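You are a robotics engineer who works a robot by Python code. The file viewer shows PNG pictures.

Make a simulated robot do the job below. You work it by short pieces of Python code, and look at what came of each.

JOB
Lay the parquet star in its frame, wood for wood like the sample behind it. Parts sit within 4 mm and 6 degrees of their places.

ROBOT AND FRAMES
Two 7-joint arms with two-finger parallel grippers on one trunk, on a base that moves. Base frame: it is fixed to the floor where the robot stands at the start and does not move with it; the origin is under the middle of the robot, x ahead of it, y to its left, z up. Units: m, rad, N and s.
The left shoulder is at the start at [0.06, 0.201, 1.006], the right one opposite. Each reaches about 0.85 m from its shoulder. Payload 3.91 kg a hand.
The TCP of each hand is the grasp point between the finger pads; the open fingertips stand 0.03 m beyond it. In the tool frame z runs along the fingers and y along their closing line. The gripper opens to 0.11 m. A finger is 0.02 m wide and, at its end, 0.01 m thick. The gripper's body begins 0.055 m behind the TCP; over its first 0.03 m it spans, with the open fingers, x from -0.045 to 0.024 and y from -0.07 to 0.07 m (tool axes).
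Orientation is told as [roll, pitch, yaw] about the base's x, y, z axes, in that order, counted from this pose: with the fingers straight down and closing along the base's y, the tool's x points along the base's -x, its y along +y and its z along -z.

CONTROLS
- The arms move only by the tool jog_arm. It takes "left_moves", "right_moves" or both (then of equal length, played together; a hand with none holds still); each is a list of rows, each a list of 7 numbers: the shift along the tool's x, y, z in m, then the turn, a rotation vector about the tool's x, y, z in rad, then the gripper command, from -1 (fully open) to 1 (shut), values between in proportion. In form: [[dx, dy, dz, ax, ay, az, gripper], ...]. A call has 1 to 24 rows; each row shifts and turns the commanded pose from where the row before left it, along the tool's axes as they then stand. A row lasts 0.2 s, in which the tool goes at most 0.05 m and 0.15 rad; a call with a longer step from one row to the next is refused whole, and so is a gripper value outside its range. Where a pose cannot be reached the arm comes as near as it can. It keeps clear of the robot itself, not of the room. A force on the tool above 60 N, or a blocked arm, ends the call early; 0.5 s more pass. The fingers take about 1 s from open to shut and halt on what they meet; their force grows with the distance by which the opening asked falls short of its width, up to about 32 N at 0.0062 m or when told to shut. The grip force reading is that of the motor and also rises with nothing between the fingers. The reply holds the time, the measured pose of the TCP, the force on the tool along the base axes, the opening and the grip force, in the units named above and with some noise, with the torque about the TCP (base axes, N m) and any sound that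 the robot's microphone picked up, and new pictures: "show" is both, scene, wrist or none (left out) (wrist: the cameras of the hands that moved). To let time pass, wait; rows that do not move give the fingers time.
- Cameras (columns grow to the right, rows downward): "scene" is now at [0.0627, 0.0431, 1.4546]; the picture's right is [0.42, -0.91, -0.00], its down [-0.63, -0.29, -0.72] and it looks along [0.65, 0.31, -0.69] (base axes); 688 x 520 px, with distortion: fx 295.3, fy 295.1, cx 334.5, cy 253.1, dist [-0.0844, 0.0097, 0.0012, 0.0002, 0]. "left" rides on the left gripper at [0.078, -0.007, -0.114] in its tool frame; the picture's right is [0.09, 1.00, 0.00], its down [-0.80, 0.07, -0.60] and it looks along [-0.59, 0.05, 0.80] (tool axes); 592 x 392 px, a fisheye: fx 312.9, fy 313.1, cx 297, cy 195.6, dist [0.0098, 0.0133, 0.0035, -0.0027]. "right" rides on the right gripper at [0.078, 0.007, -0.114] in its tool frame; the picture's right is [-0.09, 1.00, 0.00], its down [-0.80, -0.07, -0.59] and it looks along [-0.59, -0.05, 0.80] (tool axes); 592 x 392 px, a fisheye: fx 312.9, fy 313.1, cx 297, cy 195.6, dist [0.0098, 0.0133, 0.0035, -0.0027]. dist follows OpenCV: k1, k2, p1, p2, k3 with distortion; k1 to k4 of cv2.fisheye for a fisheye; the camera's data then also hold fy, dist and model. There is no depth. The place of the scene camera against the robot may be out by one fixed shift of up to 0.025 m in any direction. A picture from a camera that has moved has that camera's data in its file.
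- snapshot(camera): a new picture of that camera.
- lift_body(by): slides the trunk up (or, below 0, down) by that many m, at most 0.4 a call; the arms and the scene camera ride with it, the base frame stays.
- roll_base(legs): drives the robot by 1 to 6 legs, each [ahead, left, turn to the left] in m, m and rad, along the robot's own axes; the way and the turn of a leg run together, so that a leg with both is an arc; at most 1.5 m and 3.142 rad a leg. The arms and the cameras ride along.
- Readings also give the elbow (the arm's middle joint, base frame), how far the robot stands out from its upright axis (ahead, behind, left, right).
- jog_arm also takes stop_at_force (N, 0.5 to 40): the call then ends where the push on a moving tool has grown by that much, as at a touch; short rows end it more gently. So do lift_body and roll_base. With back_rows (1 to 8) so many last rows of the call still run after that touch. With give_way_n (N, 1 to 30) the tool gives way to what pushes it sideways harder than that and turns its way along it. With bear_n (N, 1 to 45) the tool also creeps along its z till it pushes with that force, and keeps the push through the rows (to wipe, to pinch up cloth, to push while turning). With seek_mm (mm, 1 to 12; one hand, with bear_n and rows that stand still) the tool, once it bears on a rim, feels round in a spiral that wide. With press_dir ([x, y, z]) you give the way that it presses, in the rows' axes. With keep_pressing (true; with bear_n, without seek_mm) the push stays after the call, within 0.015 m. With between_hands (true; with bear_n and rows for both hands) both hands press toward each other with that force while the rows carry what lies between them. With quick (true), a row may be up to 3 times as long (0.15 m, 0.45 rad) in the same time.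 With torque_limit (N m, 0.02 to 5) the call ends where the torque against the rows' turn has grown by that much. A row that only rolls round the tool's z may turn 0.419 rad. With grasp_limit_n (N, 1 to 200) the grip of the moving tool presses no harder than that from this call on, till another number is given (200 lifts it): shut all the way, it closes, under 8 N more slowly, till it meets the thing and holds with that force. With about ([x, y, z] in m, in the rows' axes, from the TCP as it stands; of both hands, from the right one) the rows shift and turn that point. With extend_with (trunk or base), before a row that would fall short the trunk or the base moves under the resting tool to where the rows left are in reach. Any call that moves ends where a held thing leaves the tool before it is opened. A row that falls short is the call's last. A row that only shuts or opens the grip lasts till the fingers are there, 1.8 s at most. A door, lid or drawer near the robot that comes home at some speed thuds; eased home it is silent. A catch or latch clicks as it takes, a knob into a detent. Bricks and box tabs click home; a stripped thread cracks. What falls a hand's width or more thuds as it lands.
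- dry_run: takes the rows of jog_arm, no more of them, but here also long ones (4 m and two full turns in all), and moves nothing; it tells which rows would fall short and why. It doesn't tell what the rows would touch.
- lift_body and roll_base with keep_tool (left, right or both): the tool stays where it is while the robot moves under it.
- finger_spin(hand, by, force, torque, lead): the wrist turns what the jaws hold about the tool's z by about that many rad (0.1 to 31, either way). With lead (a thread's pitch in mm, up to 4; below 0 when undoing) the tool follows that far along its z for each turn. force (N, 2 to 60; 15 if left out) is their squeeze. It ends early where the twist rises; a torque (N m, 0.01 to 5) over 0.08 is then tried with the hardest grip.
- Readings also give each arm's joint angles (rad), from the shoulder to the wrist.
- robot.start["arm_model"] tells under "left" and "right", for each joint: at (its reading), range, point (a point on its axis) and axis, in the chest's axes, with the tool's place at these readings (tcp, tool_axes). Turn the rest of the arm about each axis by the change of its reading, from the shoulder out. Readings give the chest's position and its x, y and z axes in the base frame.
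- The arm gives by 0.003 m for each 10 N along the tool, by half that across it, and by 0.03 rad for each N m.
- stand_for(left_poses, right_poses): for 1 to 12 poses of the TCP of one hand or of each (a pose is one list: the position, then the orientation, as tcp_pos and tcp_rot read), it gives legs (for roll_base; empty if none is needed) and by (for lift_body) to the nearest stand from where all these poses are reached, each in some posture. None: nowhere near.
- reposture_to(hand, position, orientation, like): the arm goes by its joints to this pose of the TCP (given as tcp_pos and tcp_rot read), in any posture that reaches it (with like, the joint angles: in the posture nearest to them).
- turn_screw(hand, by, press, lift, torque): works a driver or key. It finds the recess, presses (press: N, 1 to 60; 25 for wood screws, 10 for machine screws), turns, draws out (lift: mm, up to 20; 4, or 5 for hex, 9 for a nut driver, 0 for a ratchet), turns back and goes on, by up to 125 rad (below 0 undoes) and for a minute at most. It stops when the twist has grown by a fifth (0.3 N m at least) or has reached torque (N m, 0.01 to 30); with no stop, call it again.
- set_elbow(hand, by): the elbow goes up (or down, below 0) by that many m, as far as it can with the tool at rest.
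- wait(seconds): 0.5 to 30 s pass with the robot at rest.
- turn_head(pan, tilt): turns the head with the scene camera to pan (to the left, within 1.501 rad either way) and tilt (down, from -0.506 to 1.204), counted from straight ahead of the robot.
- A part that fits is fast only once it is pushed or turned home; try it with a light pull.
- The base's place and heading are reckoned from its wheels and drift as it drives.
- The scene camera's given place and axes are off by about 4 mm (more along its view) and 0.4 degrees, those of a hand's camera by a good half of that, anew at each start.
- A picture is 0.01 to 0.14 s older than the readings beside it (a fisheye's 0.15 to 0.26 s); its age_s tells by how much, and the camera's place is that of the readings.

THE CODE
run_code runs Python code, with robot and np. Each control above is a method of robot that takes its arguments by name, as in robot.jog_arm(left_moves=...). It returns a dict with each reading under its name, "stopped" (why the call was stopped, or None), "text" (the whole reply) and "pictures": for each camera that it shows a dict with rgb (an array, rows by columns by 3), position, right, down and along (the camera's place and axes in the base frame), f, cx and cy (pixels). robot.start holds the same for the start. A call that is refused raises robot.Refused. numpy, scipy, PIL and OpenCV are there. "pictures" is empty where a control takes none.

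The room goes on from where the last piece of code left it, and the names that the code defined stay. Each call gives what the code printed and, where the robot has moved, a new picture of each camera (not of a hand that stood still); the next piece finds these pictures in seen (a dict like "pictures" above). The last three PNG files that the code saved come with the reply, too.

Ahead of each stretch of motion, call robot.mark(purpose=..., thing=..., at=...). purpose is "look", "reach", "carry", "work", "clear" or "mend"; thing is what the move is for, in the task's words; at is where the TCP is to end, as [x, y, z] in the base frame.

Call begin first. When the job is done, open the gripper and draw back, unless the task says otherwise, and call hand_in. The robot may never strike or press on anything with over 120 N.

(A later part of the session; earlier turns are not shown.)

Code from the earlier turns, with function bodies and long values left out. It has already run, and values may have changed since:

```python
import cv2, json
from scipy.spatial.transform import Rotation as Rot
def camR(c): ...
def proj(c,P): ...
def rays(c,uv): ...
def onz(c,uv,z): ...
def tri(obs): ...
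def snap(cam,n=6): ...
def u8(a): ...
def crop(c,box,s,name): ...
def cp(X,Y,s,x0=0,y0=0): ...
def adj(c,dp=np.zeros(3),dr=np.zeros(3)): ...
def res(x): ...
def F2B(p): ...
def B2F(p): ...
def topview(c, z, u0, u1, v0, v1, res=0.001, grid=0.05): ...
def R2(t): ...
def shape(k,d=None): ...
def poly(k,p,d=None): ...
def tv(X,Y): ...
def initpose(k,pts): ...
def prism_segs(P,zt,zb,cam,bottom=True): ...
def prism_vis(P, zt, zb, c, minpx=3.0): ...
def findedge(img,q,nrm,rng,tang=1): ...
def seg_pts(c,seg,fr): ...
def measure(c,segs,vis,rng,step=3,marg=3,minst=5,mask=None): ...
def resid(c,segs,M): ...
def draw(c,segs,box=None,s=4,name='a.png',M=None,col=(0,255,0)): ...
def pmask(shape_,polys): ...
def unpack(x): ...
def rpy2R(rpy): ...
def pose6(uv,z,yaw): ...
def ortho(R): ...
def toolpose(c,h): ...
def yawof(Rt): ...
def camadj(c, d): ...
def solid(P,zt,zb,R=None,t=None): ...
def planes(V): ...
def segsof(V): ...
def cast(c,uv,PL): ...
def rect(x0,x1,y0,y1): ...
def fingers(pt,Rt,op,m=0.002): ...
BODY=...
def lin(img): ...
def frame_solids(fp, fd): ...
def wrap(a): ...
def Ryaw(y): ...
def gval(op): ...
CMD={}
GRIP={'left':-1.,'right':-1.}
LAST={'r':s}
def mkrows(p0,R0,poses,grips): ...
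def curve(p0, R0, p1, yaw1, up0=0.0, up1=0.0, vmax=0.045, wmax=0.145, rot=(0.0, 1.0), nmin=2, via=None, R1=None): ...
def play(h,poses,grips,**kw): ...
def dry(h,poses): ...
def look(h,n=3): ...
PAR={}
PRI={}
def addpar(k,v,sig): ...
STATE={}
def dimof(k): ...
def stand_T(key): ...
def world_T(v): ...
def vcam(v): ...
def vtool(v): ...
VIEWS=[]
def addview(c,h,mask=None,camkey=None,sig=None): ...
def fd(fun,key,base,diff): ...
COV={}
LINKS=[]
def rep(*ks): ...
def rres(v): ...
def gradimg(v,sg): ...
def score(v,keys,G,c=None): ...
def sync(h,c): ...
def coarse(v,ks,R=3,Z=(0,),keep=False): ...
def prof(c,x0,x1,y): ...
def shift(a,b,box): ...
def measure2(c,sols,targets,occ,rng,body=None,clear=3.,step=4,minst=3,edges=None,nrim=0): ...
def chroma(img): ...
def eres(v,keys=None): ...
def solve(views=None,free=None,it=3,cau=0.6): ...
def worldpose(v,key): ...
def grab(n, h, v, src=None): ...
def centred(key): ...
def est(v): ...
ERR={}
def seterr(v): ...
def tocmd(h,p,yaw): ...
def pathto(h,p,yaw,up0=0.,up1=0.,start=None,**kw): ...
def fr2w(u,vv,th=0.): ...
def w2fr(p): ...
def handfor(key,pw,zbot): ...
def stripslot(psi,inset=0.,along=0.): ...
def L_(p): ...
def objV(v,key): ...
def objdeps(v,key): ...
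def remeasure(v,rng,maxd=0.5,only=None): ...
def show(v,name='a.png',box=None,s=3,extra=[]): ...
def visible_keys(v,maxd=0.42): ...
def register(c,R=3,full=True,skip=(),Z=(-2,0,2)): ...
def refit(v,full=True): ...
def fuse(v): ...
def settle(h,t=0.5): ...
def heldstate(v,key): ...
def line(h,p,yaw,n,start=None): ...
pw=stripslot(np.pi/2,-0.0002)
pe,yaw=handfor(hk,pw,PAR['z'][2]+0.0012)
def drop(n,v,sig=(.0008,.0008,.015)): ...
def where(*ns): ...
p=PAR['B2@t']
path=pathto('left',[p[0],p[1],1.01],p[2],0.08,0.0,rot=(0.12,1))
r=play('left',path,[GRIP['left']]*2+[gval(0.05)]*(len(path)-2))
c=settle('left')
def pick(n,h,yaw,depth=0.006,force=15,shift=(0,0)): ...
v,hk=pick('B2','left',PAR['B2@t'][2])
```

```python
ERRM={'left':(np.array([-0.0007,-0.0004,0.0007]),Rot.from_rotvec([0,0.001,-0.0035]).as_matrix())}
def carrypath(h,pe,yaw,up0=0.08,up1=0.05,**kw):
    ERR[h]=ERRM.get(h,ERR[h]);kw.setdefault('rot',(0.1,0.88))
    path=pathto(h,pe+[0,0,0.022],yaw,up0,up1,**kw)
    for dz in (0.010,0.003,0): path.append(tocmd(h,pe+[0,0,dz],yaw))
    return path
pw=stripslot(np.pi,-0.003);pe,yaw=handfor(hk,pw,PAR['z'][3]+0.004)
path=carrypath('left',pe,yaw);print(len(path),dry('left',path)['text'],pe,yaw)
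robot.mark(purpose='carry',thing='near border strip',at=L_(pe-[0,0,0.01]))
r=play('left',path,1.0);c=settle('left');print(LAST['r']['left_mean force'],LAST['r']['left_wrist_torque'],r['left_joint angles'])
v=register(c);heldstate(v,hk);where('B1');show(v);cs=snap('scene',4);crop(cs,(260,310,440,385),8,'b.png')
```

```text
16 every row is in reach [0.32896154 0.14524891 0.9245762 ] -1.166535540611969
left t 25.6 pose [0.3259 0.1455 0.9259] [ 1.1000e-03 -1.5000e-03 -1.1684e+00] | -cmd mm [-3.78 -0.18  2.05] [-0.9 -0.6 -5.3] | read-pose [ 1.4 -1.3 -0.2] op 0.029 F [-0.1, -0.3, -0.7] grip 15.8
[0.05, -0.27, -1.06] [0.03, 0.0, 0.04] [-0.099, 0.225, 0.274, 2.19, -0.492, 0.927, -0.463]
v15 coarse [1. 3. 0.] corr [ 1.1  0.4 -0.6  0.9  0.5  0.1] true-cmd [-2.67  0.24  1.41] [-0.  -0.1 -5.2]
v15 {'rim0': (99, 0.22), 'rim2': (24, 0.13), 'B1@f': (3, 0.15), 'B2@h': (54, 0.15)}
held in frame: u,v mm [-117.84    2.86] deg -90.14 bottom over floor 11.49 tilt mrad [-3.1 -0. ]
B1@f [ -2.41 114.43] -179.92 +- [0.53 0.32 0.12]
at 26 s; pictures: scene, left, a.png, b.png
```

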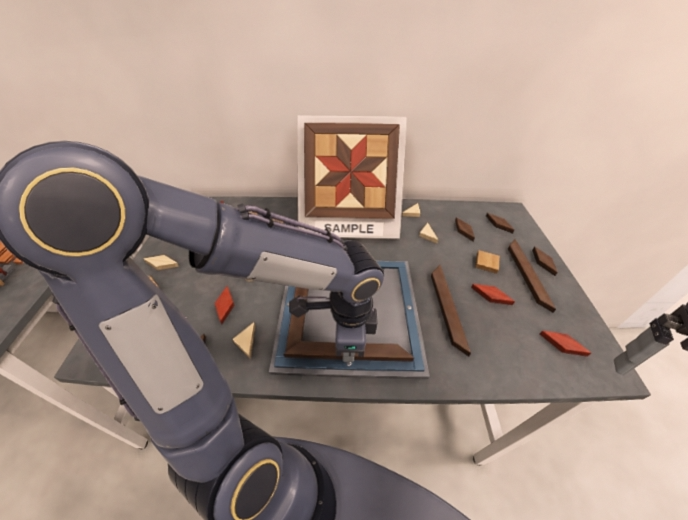

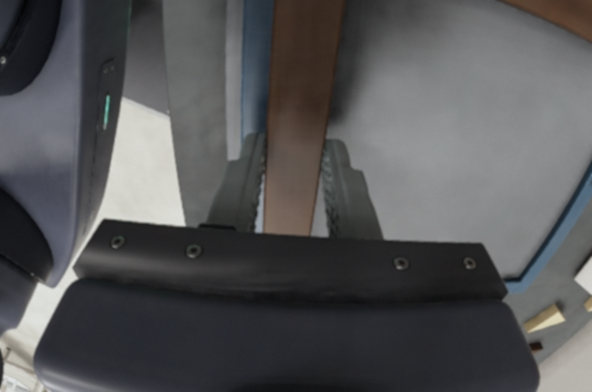

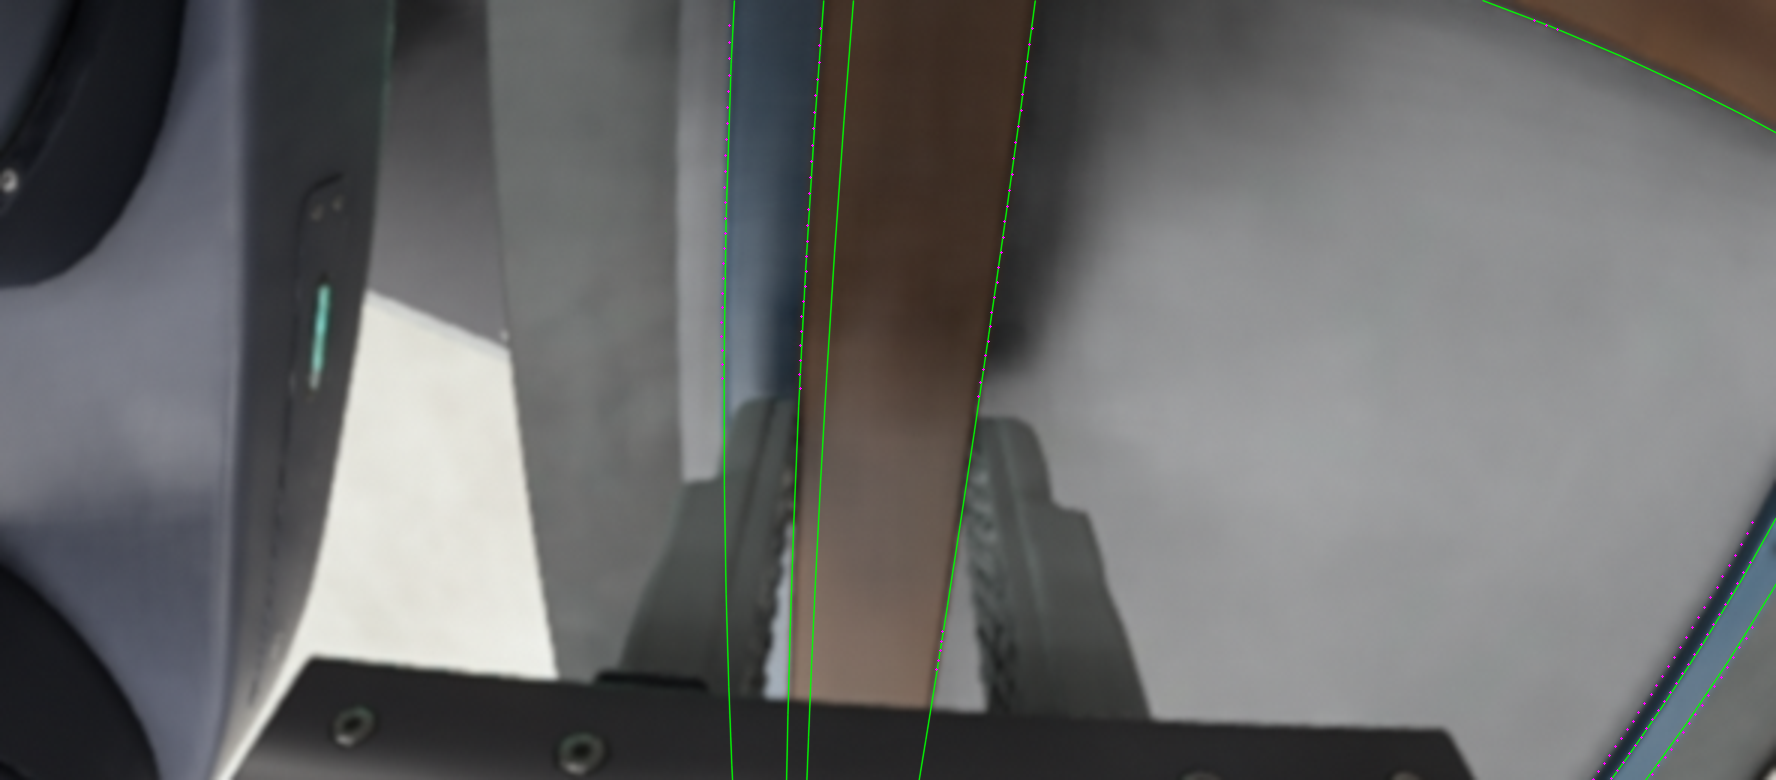

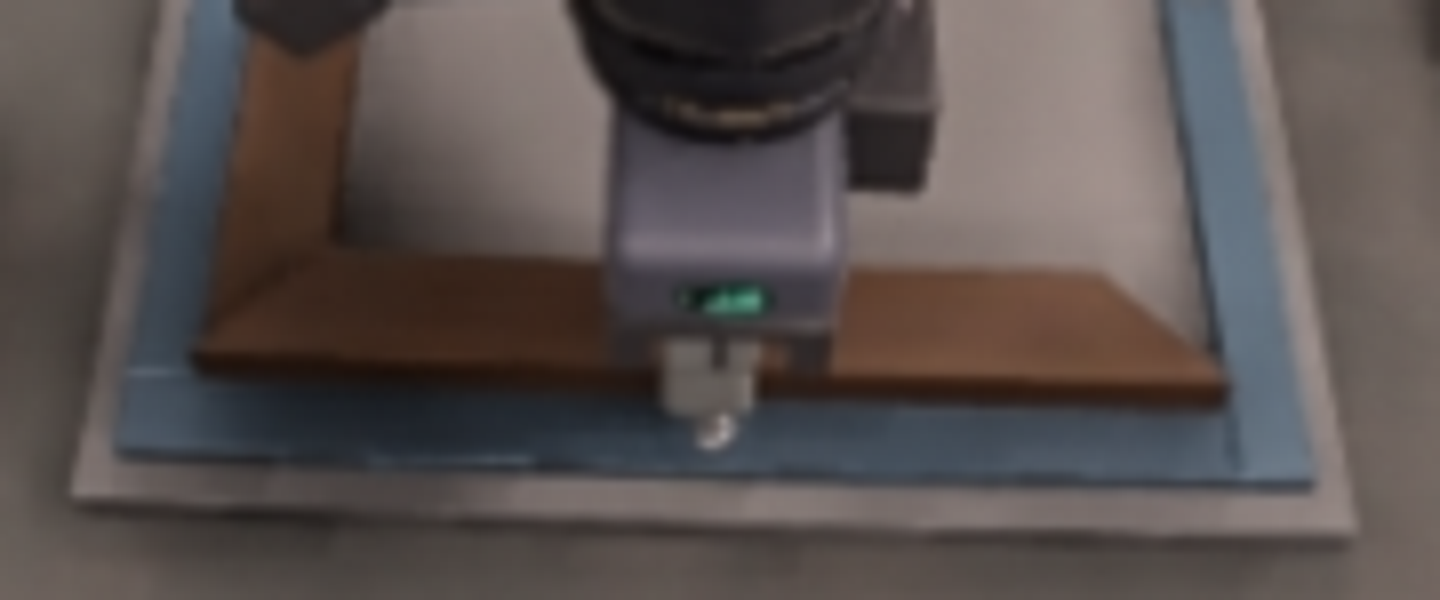

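```python
BODY['left']=cv2.dilate(pmask((392,592),[[(33,392),(35,350),(60,295),(75,268),(104,219),(300,234),(483,243),(507,292),(520,320),(538,365),(540,392)]]).astype(np.uint8),np.ones((11,11),np.uint8))>0
BODY['right']=cv2.dilate(pmask((392,592),[[(66,392),(70,355),(95,308),(93,297),(118,245),(300,236),(490,222),(516,272),(530,290),(552,345),(552,392)]]).astype(np.uint8),np.ones((11,11),np.uint8))>0
_objV2=objV;_deps2=objdeps
def objV(v,key): return _objV2(v['hv'] if '@h' in key and 'hv' in v else v,key)
def objdeps(v,key): return _deps2(v['hv'] if '@h' in key and 'hv' in v else v,key)
def armmask(h,r,c,v=None):
    # rough outline of an arm in the scene picture
    m=np.zeros((520,688),np.uint8);pt=np.array(r[h+'_tcp_pos']);Rt=rpy2R(r[h+'_tcp_rot']);el=np.array(r[h+'_elbow'])
    ax=np.array(r['chest axes']);sh=np.array(r['chest position'])+ax.T@[0.06,0.201 if h=='left' else -0.201,0]
    def hull(P):
        P=P[(P-c['position'])@c['along']>0.25*np.linalg.norm(P-c['position'],axis=1)]
        if len(P)>2: cv2.fillConvexPoly(m,cv2.convexHull(np.clip(proj(c,P),-3000,3000).round().astype(np.int32)),1)
    sph=Rot.random(60,random_state=1).apply([0,0,1.])
    wr=pt+Rt@[0,0,-0.205]
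    for a,b,ra in ((sh,el,0.065),(el,wr,0.062),(wr,pt+Rt@[0,0,-0.13],0.046)):
        for t in np.linspace(0,1,14): hull(a+(b-a)*t+ra*sph)
    hull(el+0.085*sph)
    hull(solid(rect(-0.05,0.03,-0.072,0.072),-0.13,-0.05,Rt,pt));hull(solid(rect(0.02,0.11,-0.035,0.035),-0.16,-0.09,Rt,pt))
    for V in fingers(pt,Rt,r[h+'_opening'],0.003): hull(V)
    return m>0
SCK={'k':'cam_scene0'}
def sceneview(cs,hv=None):
    r=LAST['r'];w=addview(cs,'scene',None,SCK['k'],[.0005]*3+[.001]*3)
    c=vcam(w);w['mask']=armmask('left',r,c)|armmask('right',r,c)
    if hv is not None: w['hv']=hv;w['objs']+=[k for k in hv['objs'] if '@h' in k]
    return w
for w in VIEWS[7:]:
    if w['h']=='left': w['mask']=BODY['left']
ws=sceneview(cs,v)
PAR[v['id']][:3]=PRI[v['id']][0][:3]
for rng in (4,3,2):
    remeasure(v,rng);remeasure(ws,min(rng,2));solve([v,ws],[v['id'],ws['id']],cau=rng/2.5)
for w in VIEWS[7:]: remeasure(w,1.6)
solve();seterr(v);rres(v);rres(ws);heldstate(v,hk);where('B1');rep('z','dim','fr','cam_left',v['id'])
show(v,'a.png',(0,0,592,392));show(ws,'b.png',(260,245,440,385),8);
```

```text
v15 {'rim0': (98, 0.2), 'rim2': (24, 0.13), 'rim3': (9, 0.12), 'B1@f': (29, 0.61), 'B2@h': (55, 0.15)}
v16 {'rim0': (2, 0.65), 'rim1': (10, 0.09), 'rim3': (34, 0.27), 'B1@f': (4, 0.05), 'R1@t': (12, 0.07), 'T1@t': (9, 0.08), 'T3@t': (11, 0.06), 'T4@t': (14, 0.04), 'W2@t': (11, 0.1), 'W3@t': (9, 0.06), 'W4@t': (15, 0.09), 'S4@t': (17, 0.03), 'B3@t': (57, 0.08), 'B4@t': (46, 0.08), 'R3@t': (27, 0.08), 'R4@t': (36, 0.12), 'B2@h': (67, 0.23)}
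held in frame: u,v mm [-117.92    0.73] deg -90.26 bottom over floor 11.0 tilt mrad [-4.  1.]
B1@f [ -2.67 114.36] -179.91 +- [0.54 0.32 0.12]
z [861.51  15.27 873.7  880.22] +- [1.19 0.15 1.2  1.18]
dim [ 56.78  57.3   56.45 255.69  29.2 ] +- [0.19 0.26 0.19 0.58 0.1 ]
fr [128.7  147.81] +- [0.35 0.32]
cam_left [ 1.88  0.51  0.18  0.98  1.54 -2.01] +- [0.22 0.75 0.96 0.73 0.78 0.91]
v15 [ 1.68 -0.64 -0.77  0.71 -0.75 -0.91] +- [0.38 0.46 0.36 1.37 1.19 1.11]
at 26 s; pictures: a.png, b.png
```

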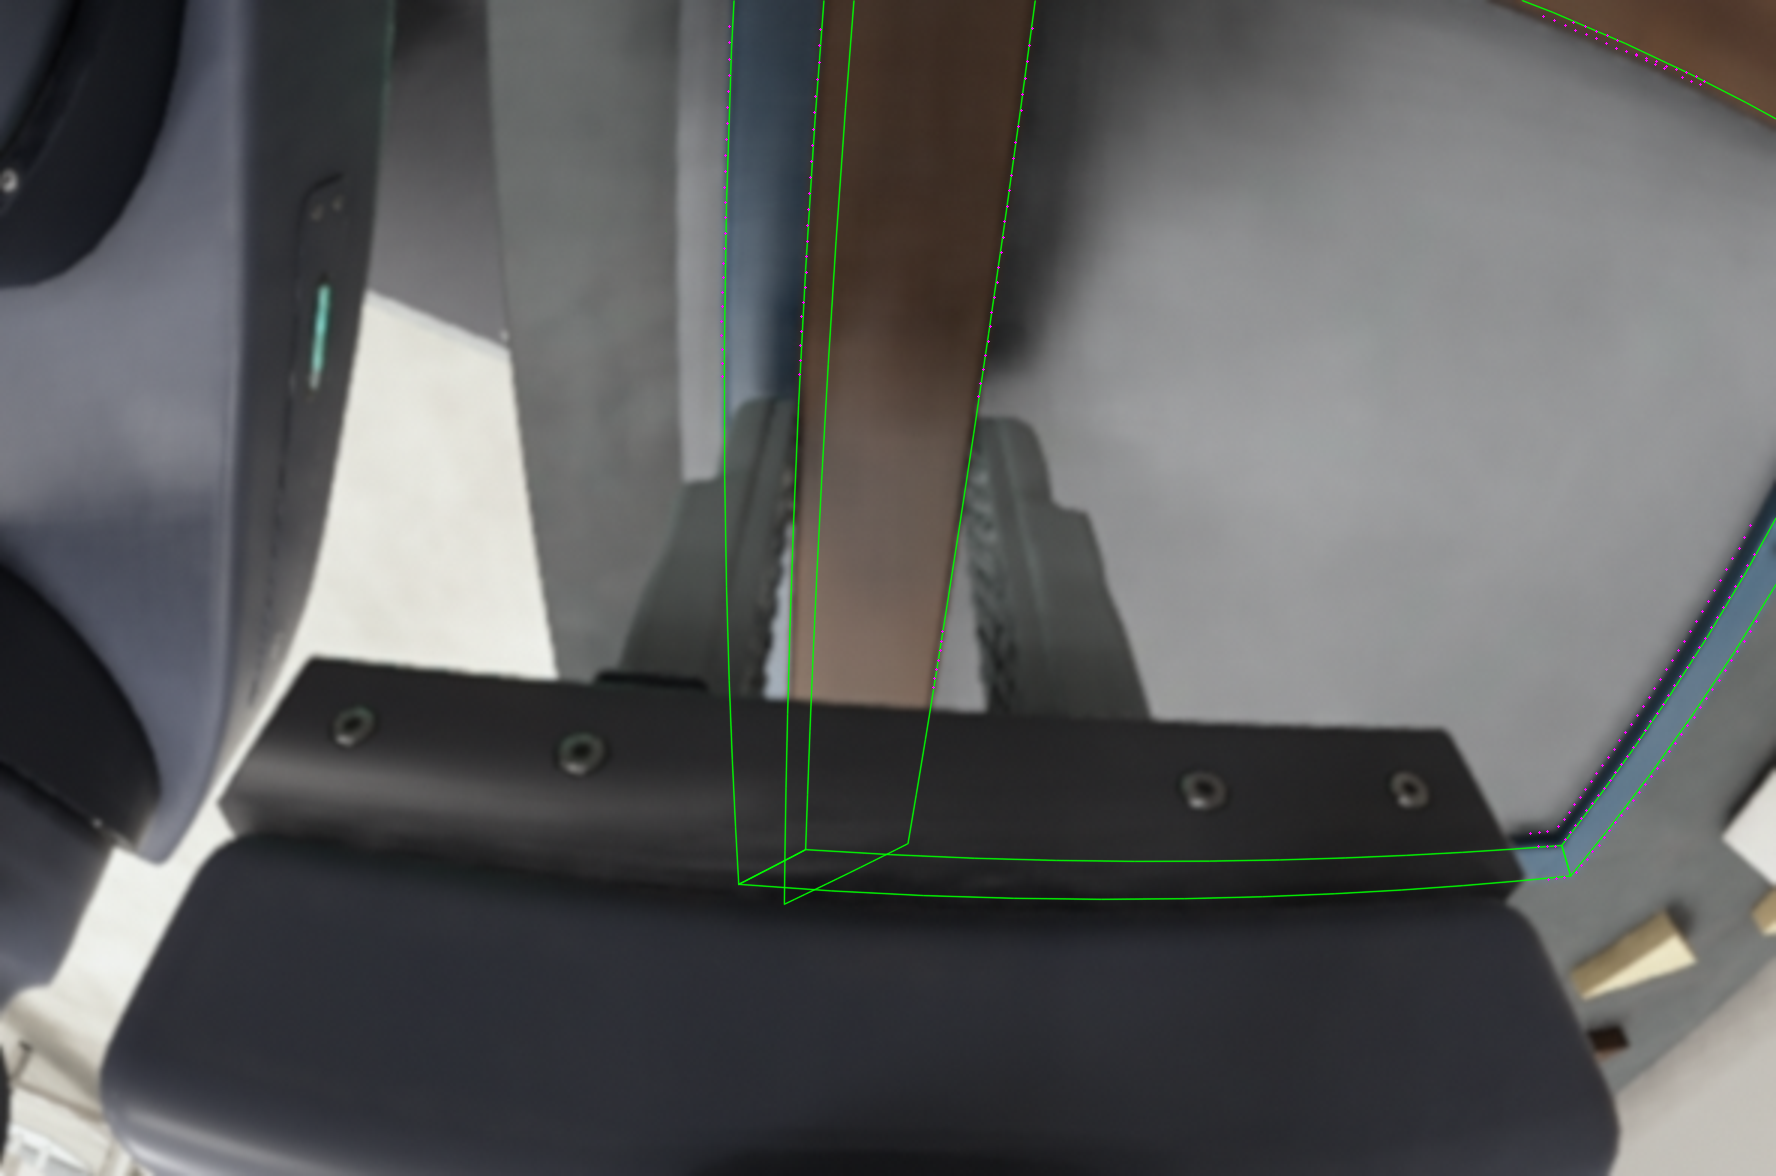

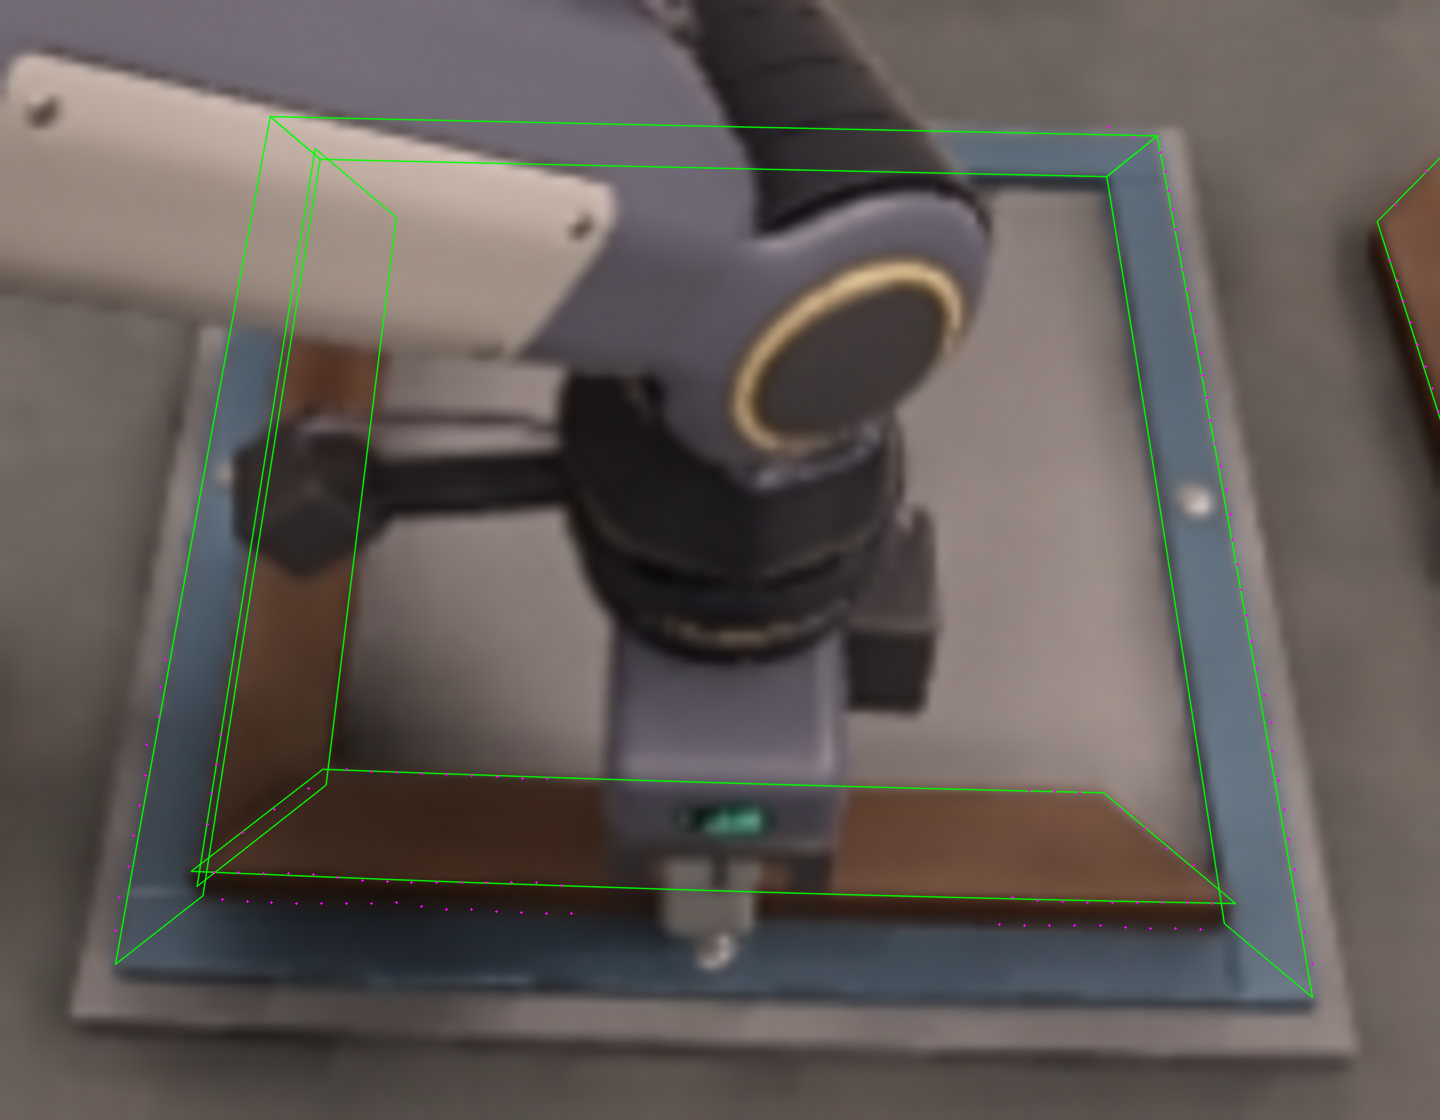

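```python
ws['mask']=pmask((520,688),[[(0,100),(390,230),(388,300),(380,338),(368,340),(368,357),(358,358),(358,368),(340,368),(340,358),(333,357),(333,322),(285,322),(283,290),(200,290),(290,420),(290,520),(0,520)]])
VIEWS[13]['skip']|={'B1@f','rim1'};remeasure(VIEWS[13],1.6)
for i in range(2):
    remeasure(ws,1.8);remeasure(v,2.5);solve(cau=1.0)
solve()
eres(ws,['B2@h','rim1','rim3','B1@f']);eres(v,['B2@h','rim0','rim2','rim3','B1@f']);heldstate(v,hk);where('B1');rep(v['id'],hk)
print(np.round(PAR['bias_left'].reshape(5,4),2).tolist(),np.round(PAR['bias_scene'].reshape(5,4),2).tolist())
show(v,'a.png',(470,0,592,70),10);show(ws,'b.png',(270,325,430,375),10);
```

```text
v16 rim1 e1/c3 n15 +1.44
  v16 rim3 e1/c3 n34 +0.59
  v16 B1@f e0/c0 n7 -0.01
  v16 B2@h e0/c1 n30 +0.09; e1/c0 n4 -0.39; e2/c0 n19 -0.18; e3/c2 n3 -0.67; e4/c0 n33 -0.49
  v15 rim0 e1/c3 n31 +1.42; e3/c3 n33 +0.85; e7/c3 n34 +0.01
  v15 rim2 e1/c3 n24 +0.33
  v15 rim3 e1/c3 n3 +0.68; e3/c3 n3 +0.12; e7/c3 n3 +0.08
  v15 B1@f e2/c1 n17 +0.15; e6/c0 n21 -0.55
  v15 B2@h e0/c0 n23 +0.09; e2/c0 n32 +0.04
held in frame: u,v mm [-117.92    0.7 ] deg -90.26 bottom over floor 10.92 tilt mrad [-4.2  0.7]
B1@f [ -2.87 114.36] -179.91 +- [0.55 0.32 0.12]
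v15 [ 1.71 -0.6  -0.79  0.78 -0.9  -0.8 ] +- [0.38 0.46 0.36 1.37 1.19 1.12]
B2@h [  0.69   0.03  -2.2  -25.19   1.91   0.48] +- [0.49 0.18 1.85 1.18 2.14 2.16]
[[0.97, 0.22, 0.0, 0.1], [0.25, 0.09, 0.0, -0.17], [0.19, -0.08, 0.0, -0.36], [0.07, 0.05, 0.0, -0.42], [0.52, 0.23, 0.14, 0.14]] [[0.41, 0.22, 0.0, -0.07], [0.08, 0.24, 0.0, -0.29], [0.03, 0.07, 0.0, -0.61], [-0.03, -0.05, -0.09, -1.1], [0.52, -0.13, 0.0, 0.0]]
at 26 s; pictures: a.png, b.png
```

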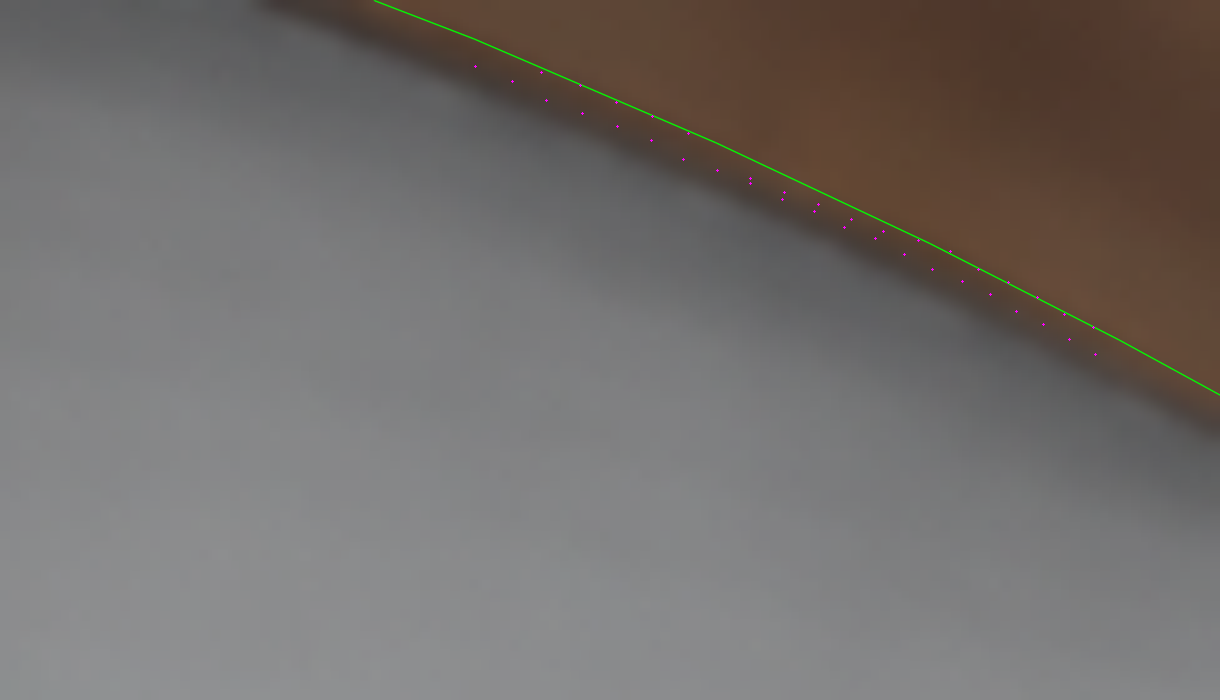

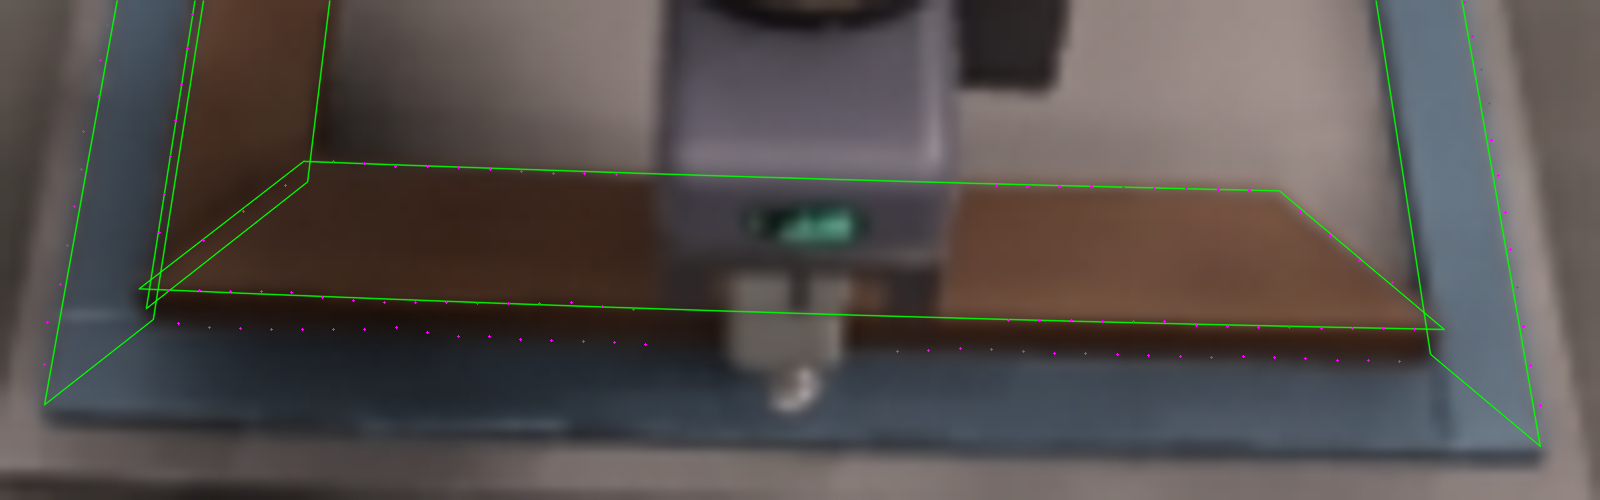

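```python
def anchor(k2,q0,sig):
    PRI[k2]=(PAR[k2].copy(),np.array([.02,.02,.3]));sig=np.array(sig)
    def fn():
        d=w2fr(PAR[k2])-q0;d[2]=wrap(d[2]);return d/sig
    LINKS.append((fn,[k2,'frame']))
def drop(n,v,sig=(.0008,.0008,.015),dq=(0,0,0)):
    key=STATE[n];cw,R=worldpose(v,key);k2=n+'@f'
    while k2 in PAR: k2+='f'
    q0=w2fr([cw[0],cw[1],np.arctan2(R[1,0],R[0,0])])+dq
    addpar(k2,fr2w(*q0),1);anchor(k2,q0,sig);STATE[n]=k2;return k2
def nudged(n,sig=(.001,.001,.01),dq=(0,0,0)):
    # the laid part may have been pushed: a new pose for the pictures to come
    old=STATE[n];k2=old+'f'
    addpar(k2,fr2w(*(w2fr(PAR[old])+dq)),[.02,.02,.3]);sig=np.array(sig);dq=np.array(dq)
    def fn():
        d=w2fr(PAR[k2])-w2fr(PAR[old])-dq;d[2]=wrap(d[2]);return d/sig
    LINKS.append((fn,[k2,old,'frame']));STATE[n]=k2
anchor('B1@f',np.array([-0.0005,0.114,np.pi]),(.0005,.0006,.004));solve();where('B1');seterr(v)
pw=stripslot(np.pi,0.001,0.0003);print(w2fr(pw));pe,yaw=handfor(hk,pw,PAR['z'][3]+0.002)
r=play('left',line('left',pe,yaw,2),1.0,stop_at_force=4)
c=settle('left');print(LAST['r']['left_mean force'],LAST['r']['left_wrist_torque'])
nudged('B1',(.001,.0002,.002),(0.0005,0,0))
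v=register(c,R=2);heldstate(v,hk);where('B1')
mk=ws['mask'];ws=sceneview(snap('scene',4),v);ws['mask']=mk
for i in range(2): remeasure(ws,1.8);solve(it=2)
seterr(v);heldstate(v,hk);eres(ws,['B2@h']);show(ws,'b.png',(270,325,430,375),10);
```

```text
B1@f [ -0.52 114.28] -179.95 +- [0.57 0.33 0.12]
[-1.13116245e-01 -3.00000000e-04 -1.57079633e+00]
left t 26.8 pose [0.3318 0.1455 0.9246] [ 4.0000e-03  3.0000e-04 -1.1632e+00] | -cmd mm [-2.71 -1.18  3.07] [ 1.7 -5.1 -4.7] | read-pose [-1.5 -0.6 -1.4] op 0.029 F [-0.2, -0.5, -1.3] grip 15.6
[-0.09, -0.16, -0.94] [-0.02, -0.03, -0.03]
v17 coarse [2. 2. 0.] corr [-0.1  0.  -1.6  0.   1.3  0.3] true-cmd [-2.8  -1.15  1.45] [ 1.8 -3.8 -4.4]
v17 {'rim0': (102, 0.15), 'rim2': (27, 0.17), 'rim3': (5, 0.08), 'B1@ff': (41, 0.5), 'B2@h': (55, 0.15)}
held in frame: u,v mm [-113.43   -0.2 ] deg -89.9 bottom over floor 8.7 tilt mrad [-4.7 -1.5]
B1@ff [-2.0000e-02  1.1442e+02] -179.93 +- [1.07 0.52 0.16]
held in frame: u,v mm [-113.41   -0.45] deg -89.86 bottom over floor 8.56 tilt mrad [-4.9 -0.9]
  v18 B2@h e0/c1 n29 +0.03; e1/c0 n5 +0.09; e2/c0 n19 -0.20; e3/c2 n3 -0.66
at 27 s; pictures: scene, left, b.png
```

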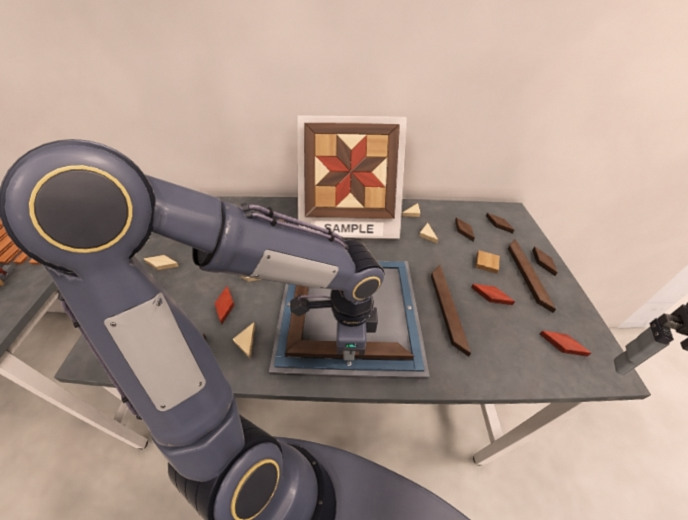

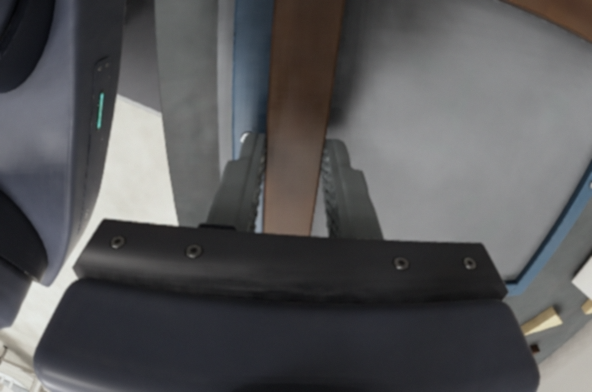

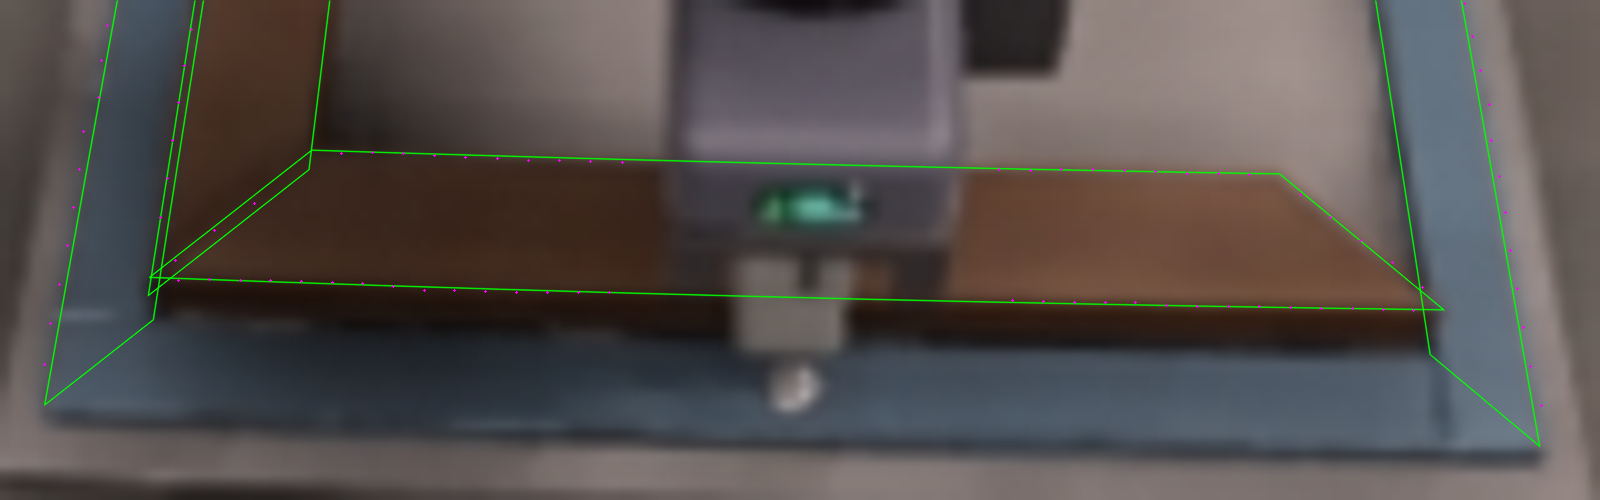

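```python
pw=stripslot(np.pi,0.0012,0.0);pe,yaw=handfor(hk,pw,PAR['z'][3]+0.0005)
path=line('left',pe,yaw,1)
pe,yaw=handfor(hk,pw,PAR['z'][2]+0.0015);path+=line('left',pe,yaw,3,start=path[-1])
r=play('left',path,1.0,stop_at_force=3)
c=settle('left');print(LAST['r']['left_mean force'],LAST['r']['left_wrist_torque'])
v=register(c,R=2);heldstate(v,hk);where('B1')
ws=sceneview(snap('scene',4),v);ws['mask']=mk
for i in range(2): remeasure(ws,1.8);solve(it=2)
seterr(v);heldstate(v,hk);eres(ws,['B2@h']);show(ws,'b.png',(270,325,430,375),10);
```

```text
STOPPED: stopped in row 4 (left hand): the force on the tool changed by as much as was asked; the commanded pose now lies on the row's line, as far along as the tool got
left t 28.9 pose [0.3308 0.1461 0.9159] [-0.0085 -0.0033 -1.1618] | -cmd mm [-3.93 -1.18  1.42] [-4.7  2.4 -0.9] | read-pose [0.8 0.3 0.3] op 0.029 F [1.5, -1.3, -0.2] grip 15.4
[0.48, -1.13, -1.37] [-0.11, -0.02, -0.01]
v19 coarse [-1.  2.  2.] corr [ 0.3  1.7  1.2 -1.1 -0.8 -0. ] true-cmd [-3.65  0.5   2.57] [-5.8  1.6 -1. ]
v19 {'rim0': (97, 0.17), 'rim2': (28, 0.12), 'rim3': (3, 0.55), 'B1@ff': (19, 0.19), 'B2@h': (55, 0.37)}
held in frame: u,v mm [-113.24    2.23] deg -89.84 bottom over floor 2.83 tilt mrad [6.2 4.2]
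B1@ff [-2.000e-02  1.142e+02] -179.98 +- [1.07 0.51 0.14]
held in frame: u,v mm [-113.2     2.13] deg -89.89 bottom over floor 2.94 tilt mrad [6.4 3.3]
  v20 B2@h e0/c1 n28 -0.43; e1/c0 n4 +0.15; e2/c0 n18 +0.25; e3/c2 n3 -1.24
at 29 s; pictures: scene, left, b.png
```

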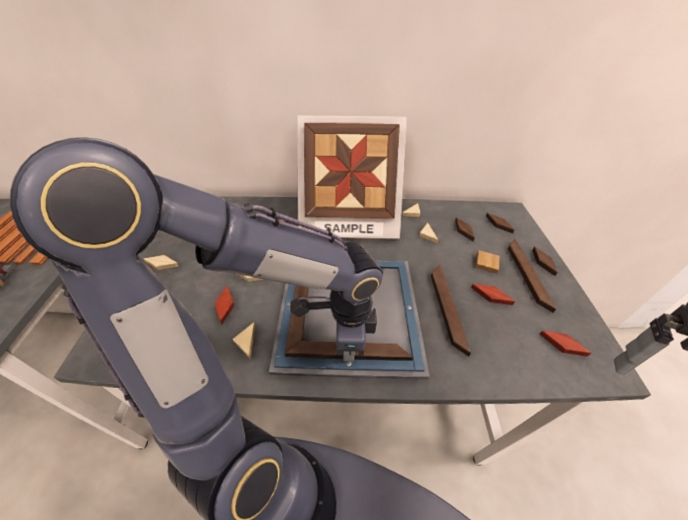

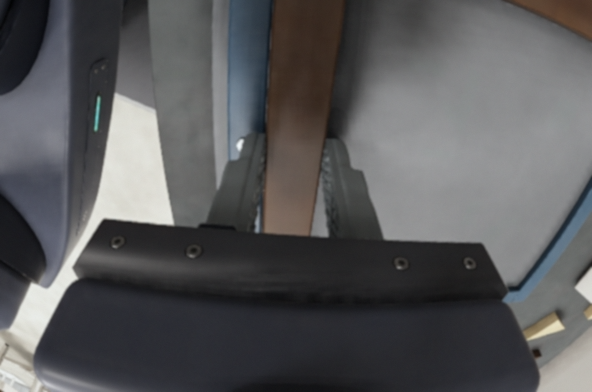

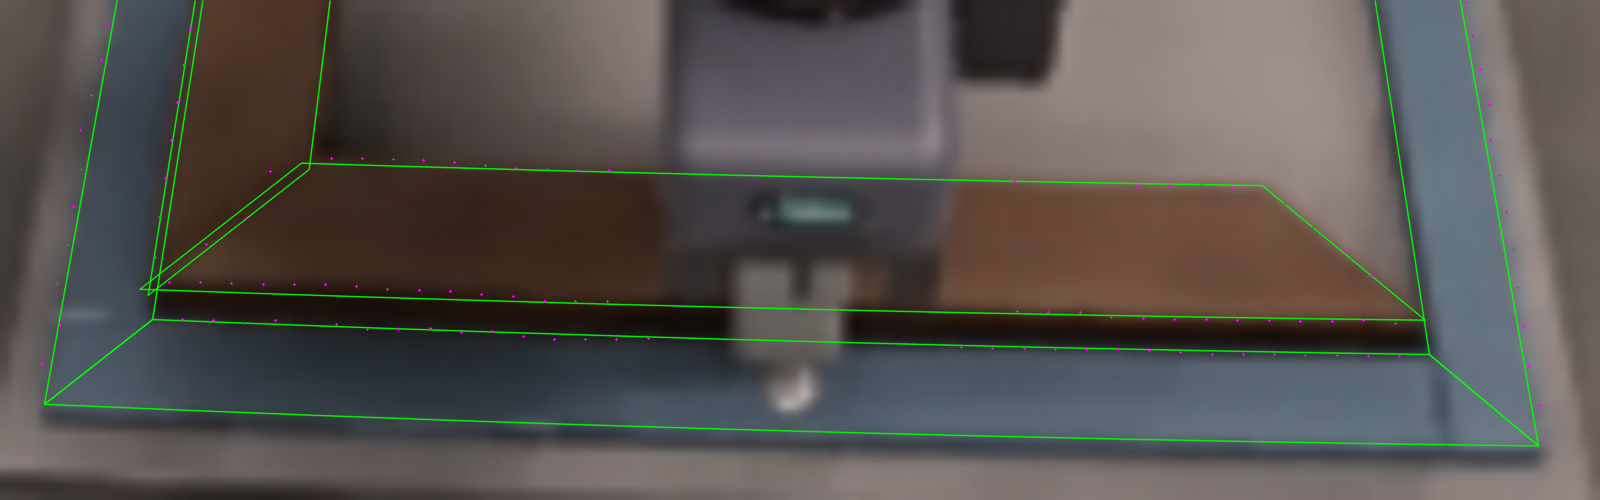

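```python
ERR['left']=(ERR['left'][0],Rot.from_rotvec([-0.001,-0.001,-0.003]).as_matrix())
pw=stripslot(np.pi,-0.0001,-0.0006);print(w2fr(pw));pe,yaw=handfor(hk,pw,PAR['z'][2]+0.002)
path=line('left',pe,yaw,2);path+=line('left',pe-[0,0,0.002],yaw,2,start=path[-1])
r=play('left',path,1.0,stop_at_force=6)
c=settle('left');print(LAST['r']['left_mean force'],LAST['r']['left_wrist_torque'])
v=register(c,R=2);heldstate(v,hk);where('B1')
ws=sceneview(snap('scene',4),v);ws['mask']=mk
for i in range(2): remeasure(ws,1.8);solve(it=2)
seterr(v);heldstate(v,hk);eres(ws,['B2@h']);show(ws,'b.png',(270,325,430,375),10);
```

```text
[-1.14355480e-01  6.00000000e-04 -1.57079633e+00]
left t 30.5 pose [0.3323 0.1443 0.9141] [ 4.0000e-04 -2.0000e-03 -1.1614e+00] | -cmd mm [-1.81 -0.89  2.52] [-2.6 -2.2 -0.2] | read-pose [-0.4  0.3 -0.2] op 0.029 F [-0.1, 0.6, 0.3] grip 15.4
[-0.05, 0.29, 0.26] [-0.06, -0.02, -0.04]
v21 coarse [1. 1. 0.] corr [ 0.2  0.2 -0.4 -1.1  0.  -1. ] true-cmd [-1.65 -0.71  2.16] [-3.7 -2.2 -1.2]
v21 {'rim0': (94, 0.13), 'rim2': (29, 0.12), 'rim3': (6, 0.14), 'B1@ff': (17, 0.31), 'B2@h': (32, 0.32)}
held in frame: u,v mm [-112.93   -1.41] deg -89.91 bottom over floor -0.51 tilt mrad [-2.   1.9]
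B1@ff [-3.000e-02  1.142e+02] -179.98 +- [1.06 0.5  0.14]
held in frame: u,v mm [-113.     -1.34] deg -89.94 bottom over floor -0.64 tilt mrad [-2.5  1.6]
  v22 B2@h e0/c1 n29 -0.09; e1/c0 n4 -0.16; e2/c0 n17 -0.20
at 30 s; pictures: scene, b.png
```

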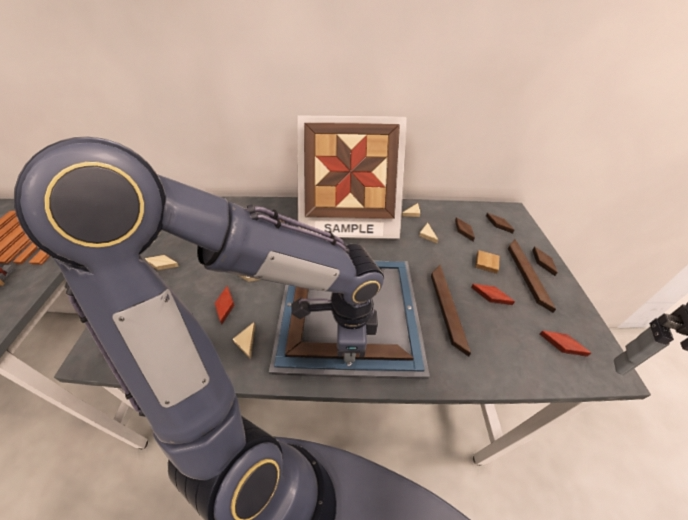

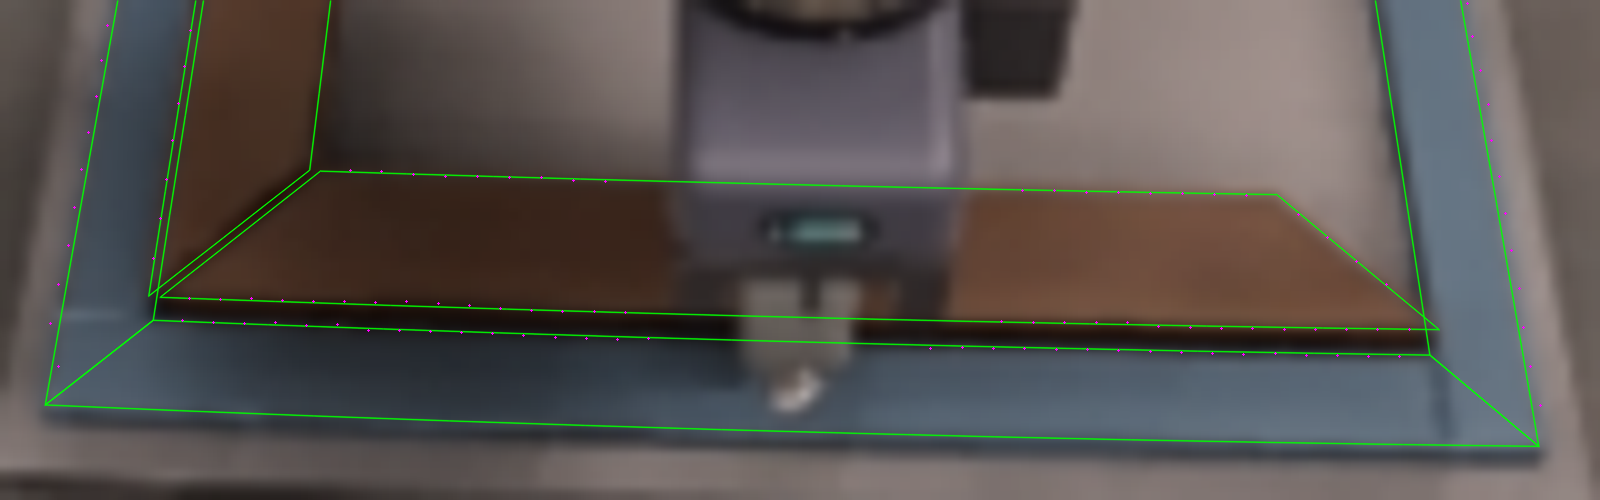

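```python
ERR['left']=(ERR['left'][0],Rot.from_rotvec([-0.002,-0.0015,-0.002]).as_matrix())
pw=stripslot(np.pi,-0.0006,0.0003);pe,yaw=handfor(hk,pw,PAR['z'][2]+0.0002)
path=line('left',pe,yaw,2)
r=play('left',path+[path[-1]]*2,1.0);print(r['left_mean force'],r['left_wrist_torque'])
robot.mark(purpose='clear',thing='near border strip',at=L_(pe+[0,0,0.03]))
r=play('left',[CMD['left']],gval(0.040));c=look('left')
drop('B2',v,(.001,.001,.005),(-0.0012,0.0008,0))
v=register(c,R=2);ws=sceneview(snap('scene',4));ws['mask']=mk
for i in range(2): remeasure(ws,1.8);solve(it=2)
where('B1','B2');rep('z','dim','fr');show(v,'a.png');show(ws,'b.png',(270,325,430,375),10);
```

```text
[4.08, 0.56, -1.61] [0.02, -0.21, -0.08]
left t 32.6 pose [0.3301 0.1446 0.9137] [ 0.0068  0.0052 -1.1643] | -cmd mm [-1.98 -0.82  1.27] [ 5.4 -5.7 -2.6] | read-pose [-0.1 -0.4  0.1] op 0.0403 F [0.1, 0.1, -0.4] grip 0.0
v23 coarse [1. 2. 0.] corr [ 0.1  1.4  0.4  0.5  1.  -2.3] true-cmd [-1.85  0.54  1.67] [ 5.9 -4.8 -4.9]
v23 {'rim0': (95, 0.26), 'rim2': (23, 0.22), 'rim3': (6, 0.78), 'B1@ff': (19, 0.27), 'B2@f': (82, 0.24)}
B1@ff [-4.0000e-02  1.1414e+02] 179.93 +- [1.06 0.5  0.13]
B2@f [-113.81   -0.42] -90.14 +- [0.37 0.67 0.13]
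z [860.91  15.32 873.25 879.82] +- [1.18 0.15 1.18 1.17]
dim [ 56.9   57.4   56.53 256.09  29.26] +- [0.18 0.26 0.19 0.5  0.09]
fr [128.99 147.98] +- [0.34 0.26]
at 33 s; pictures: scene, left, a.png, b.png
```

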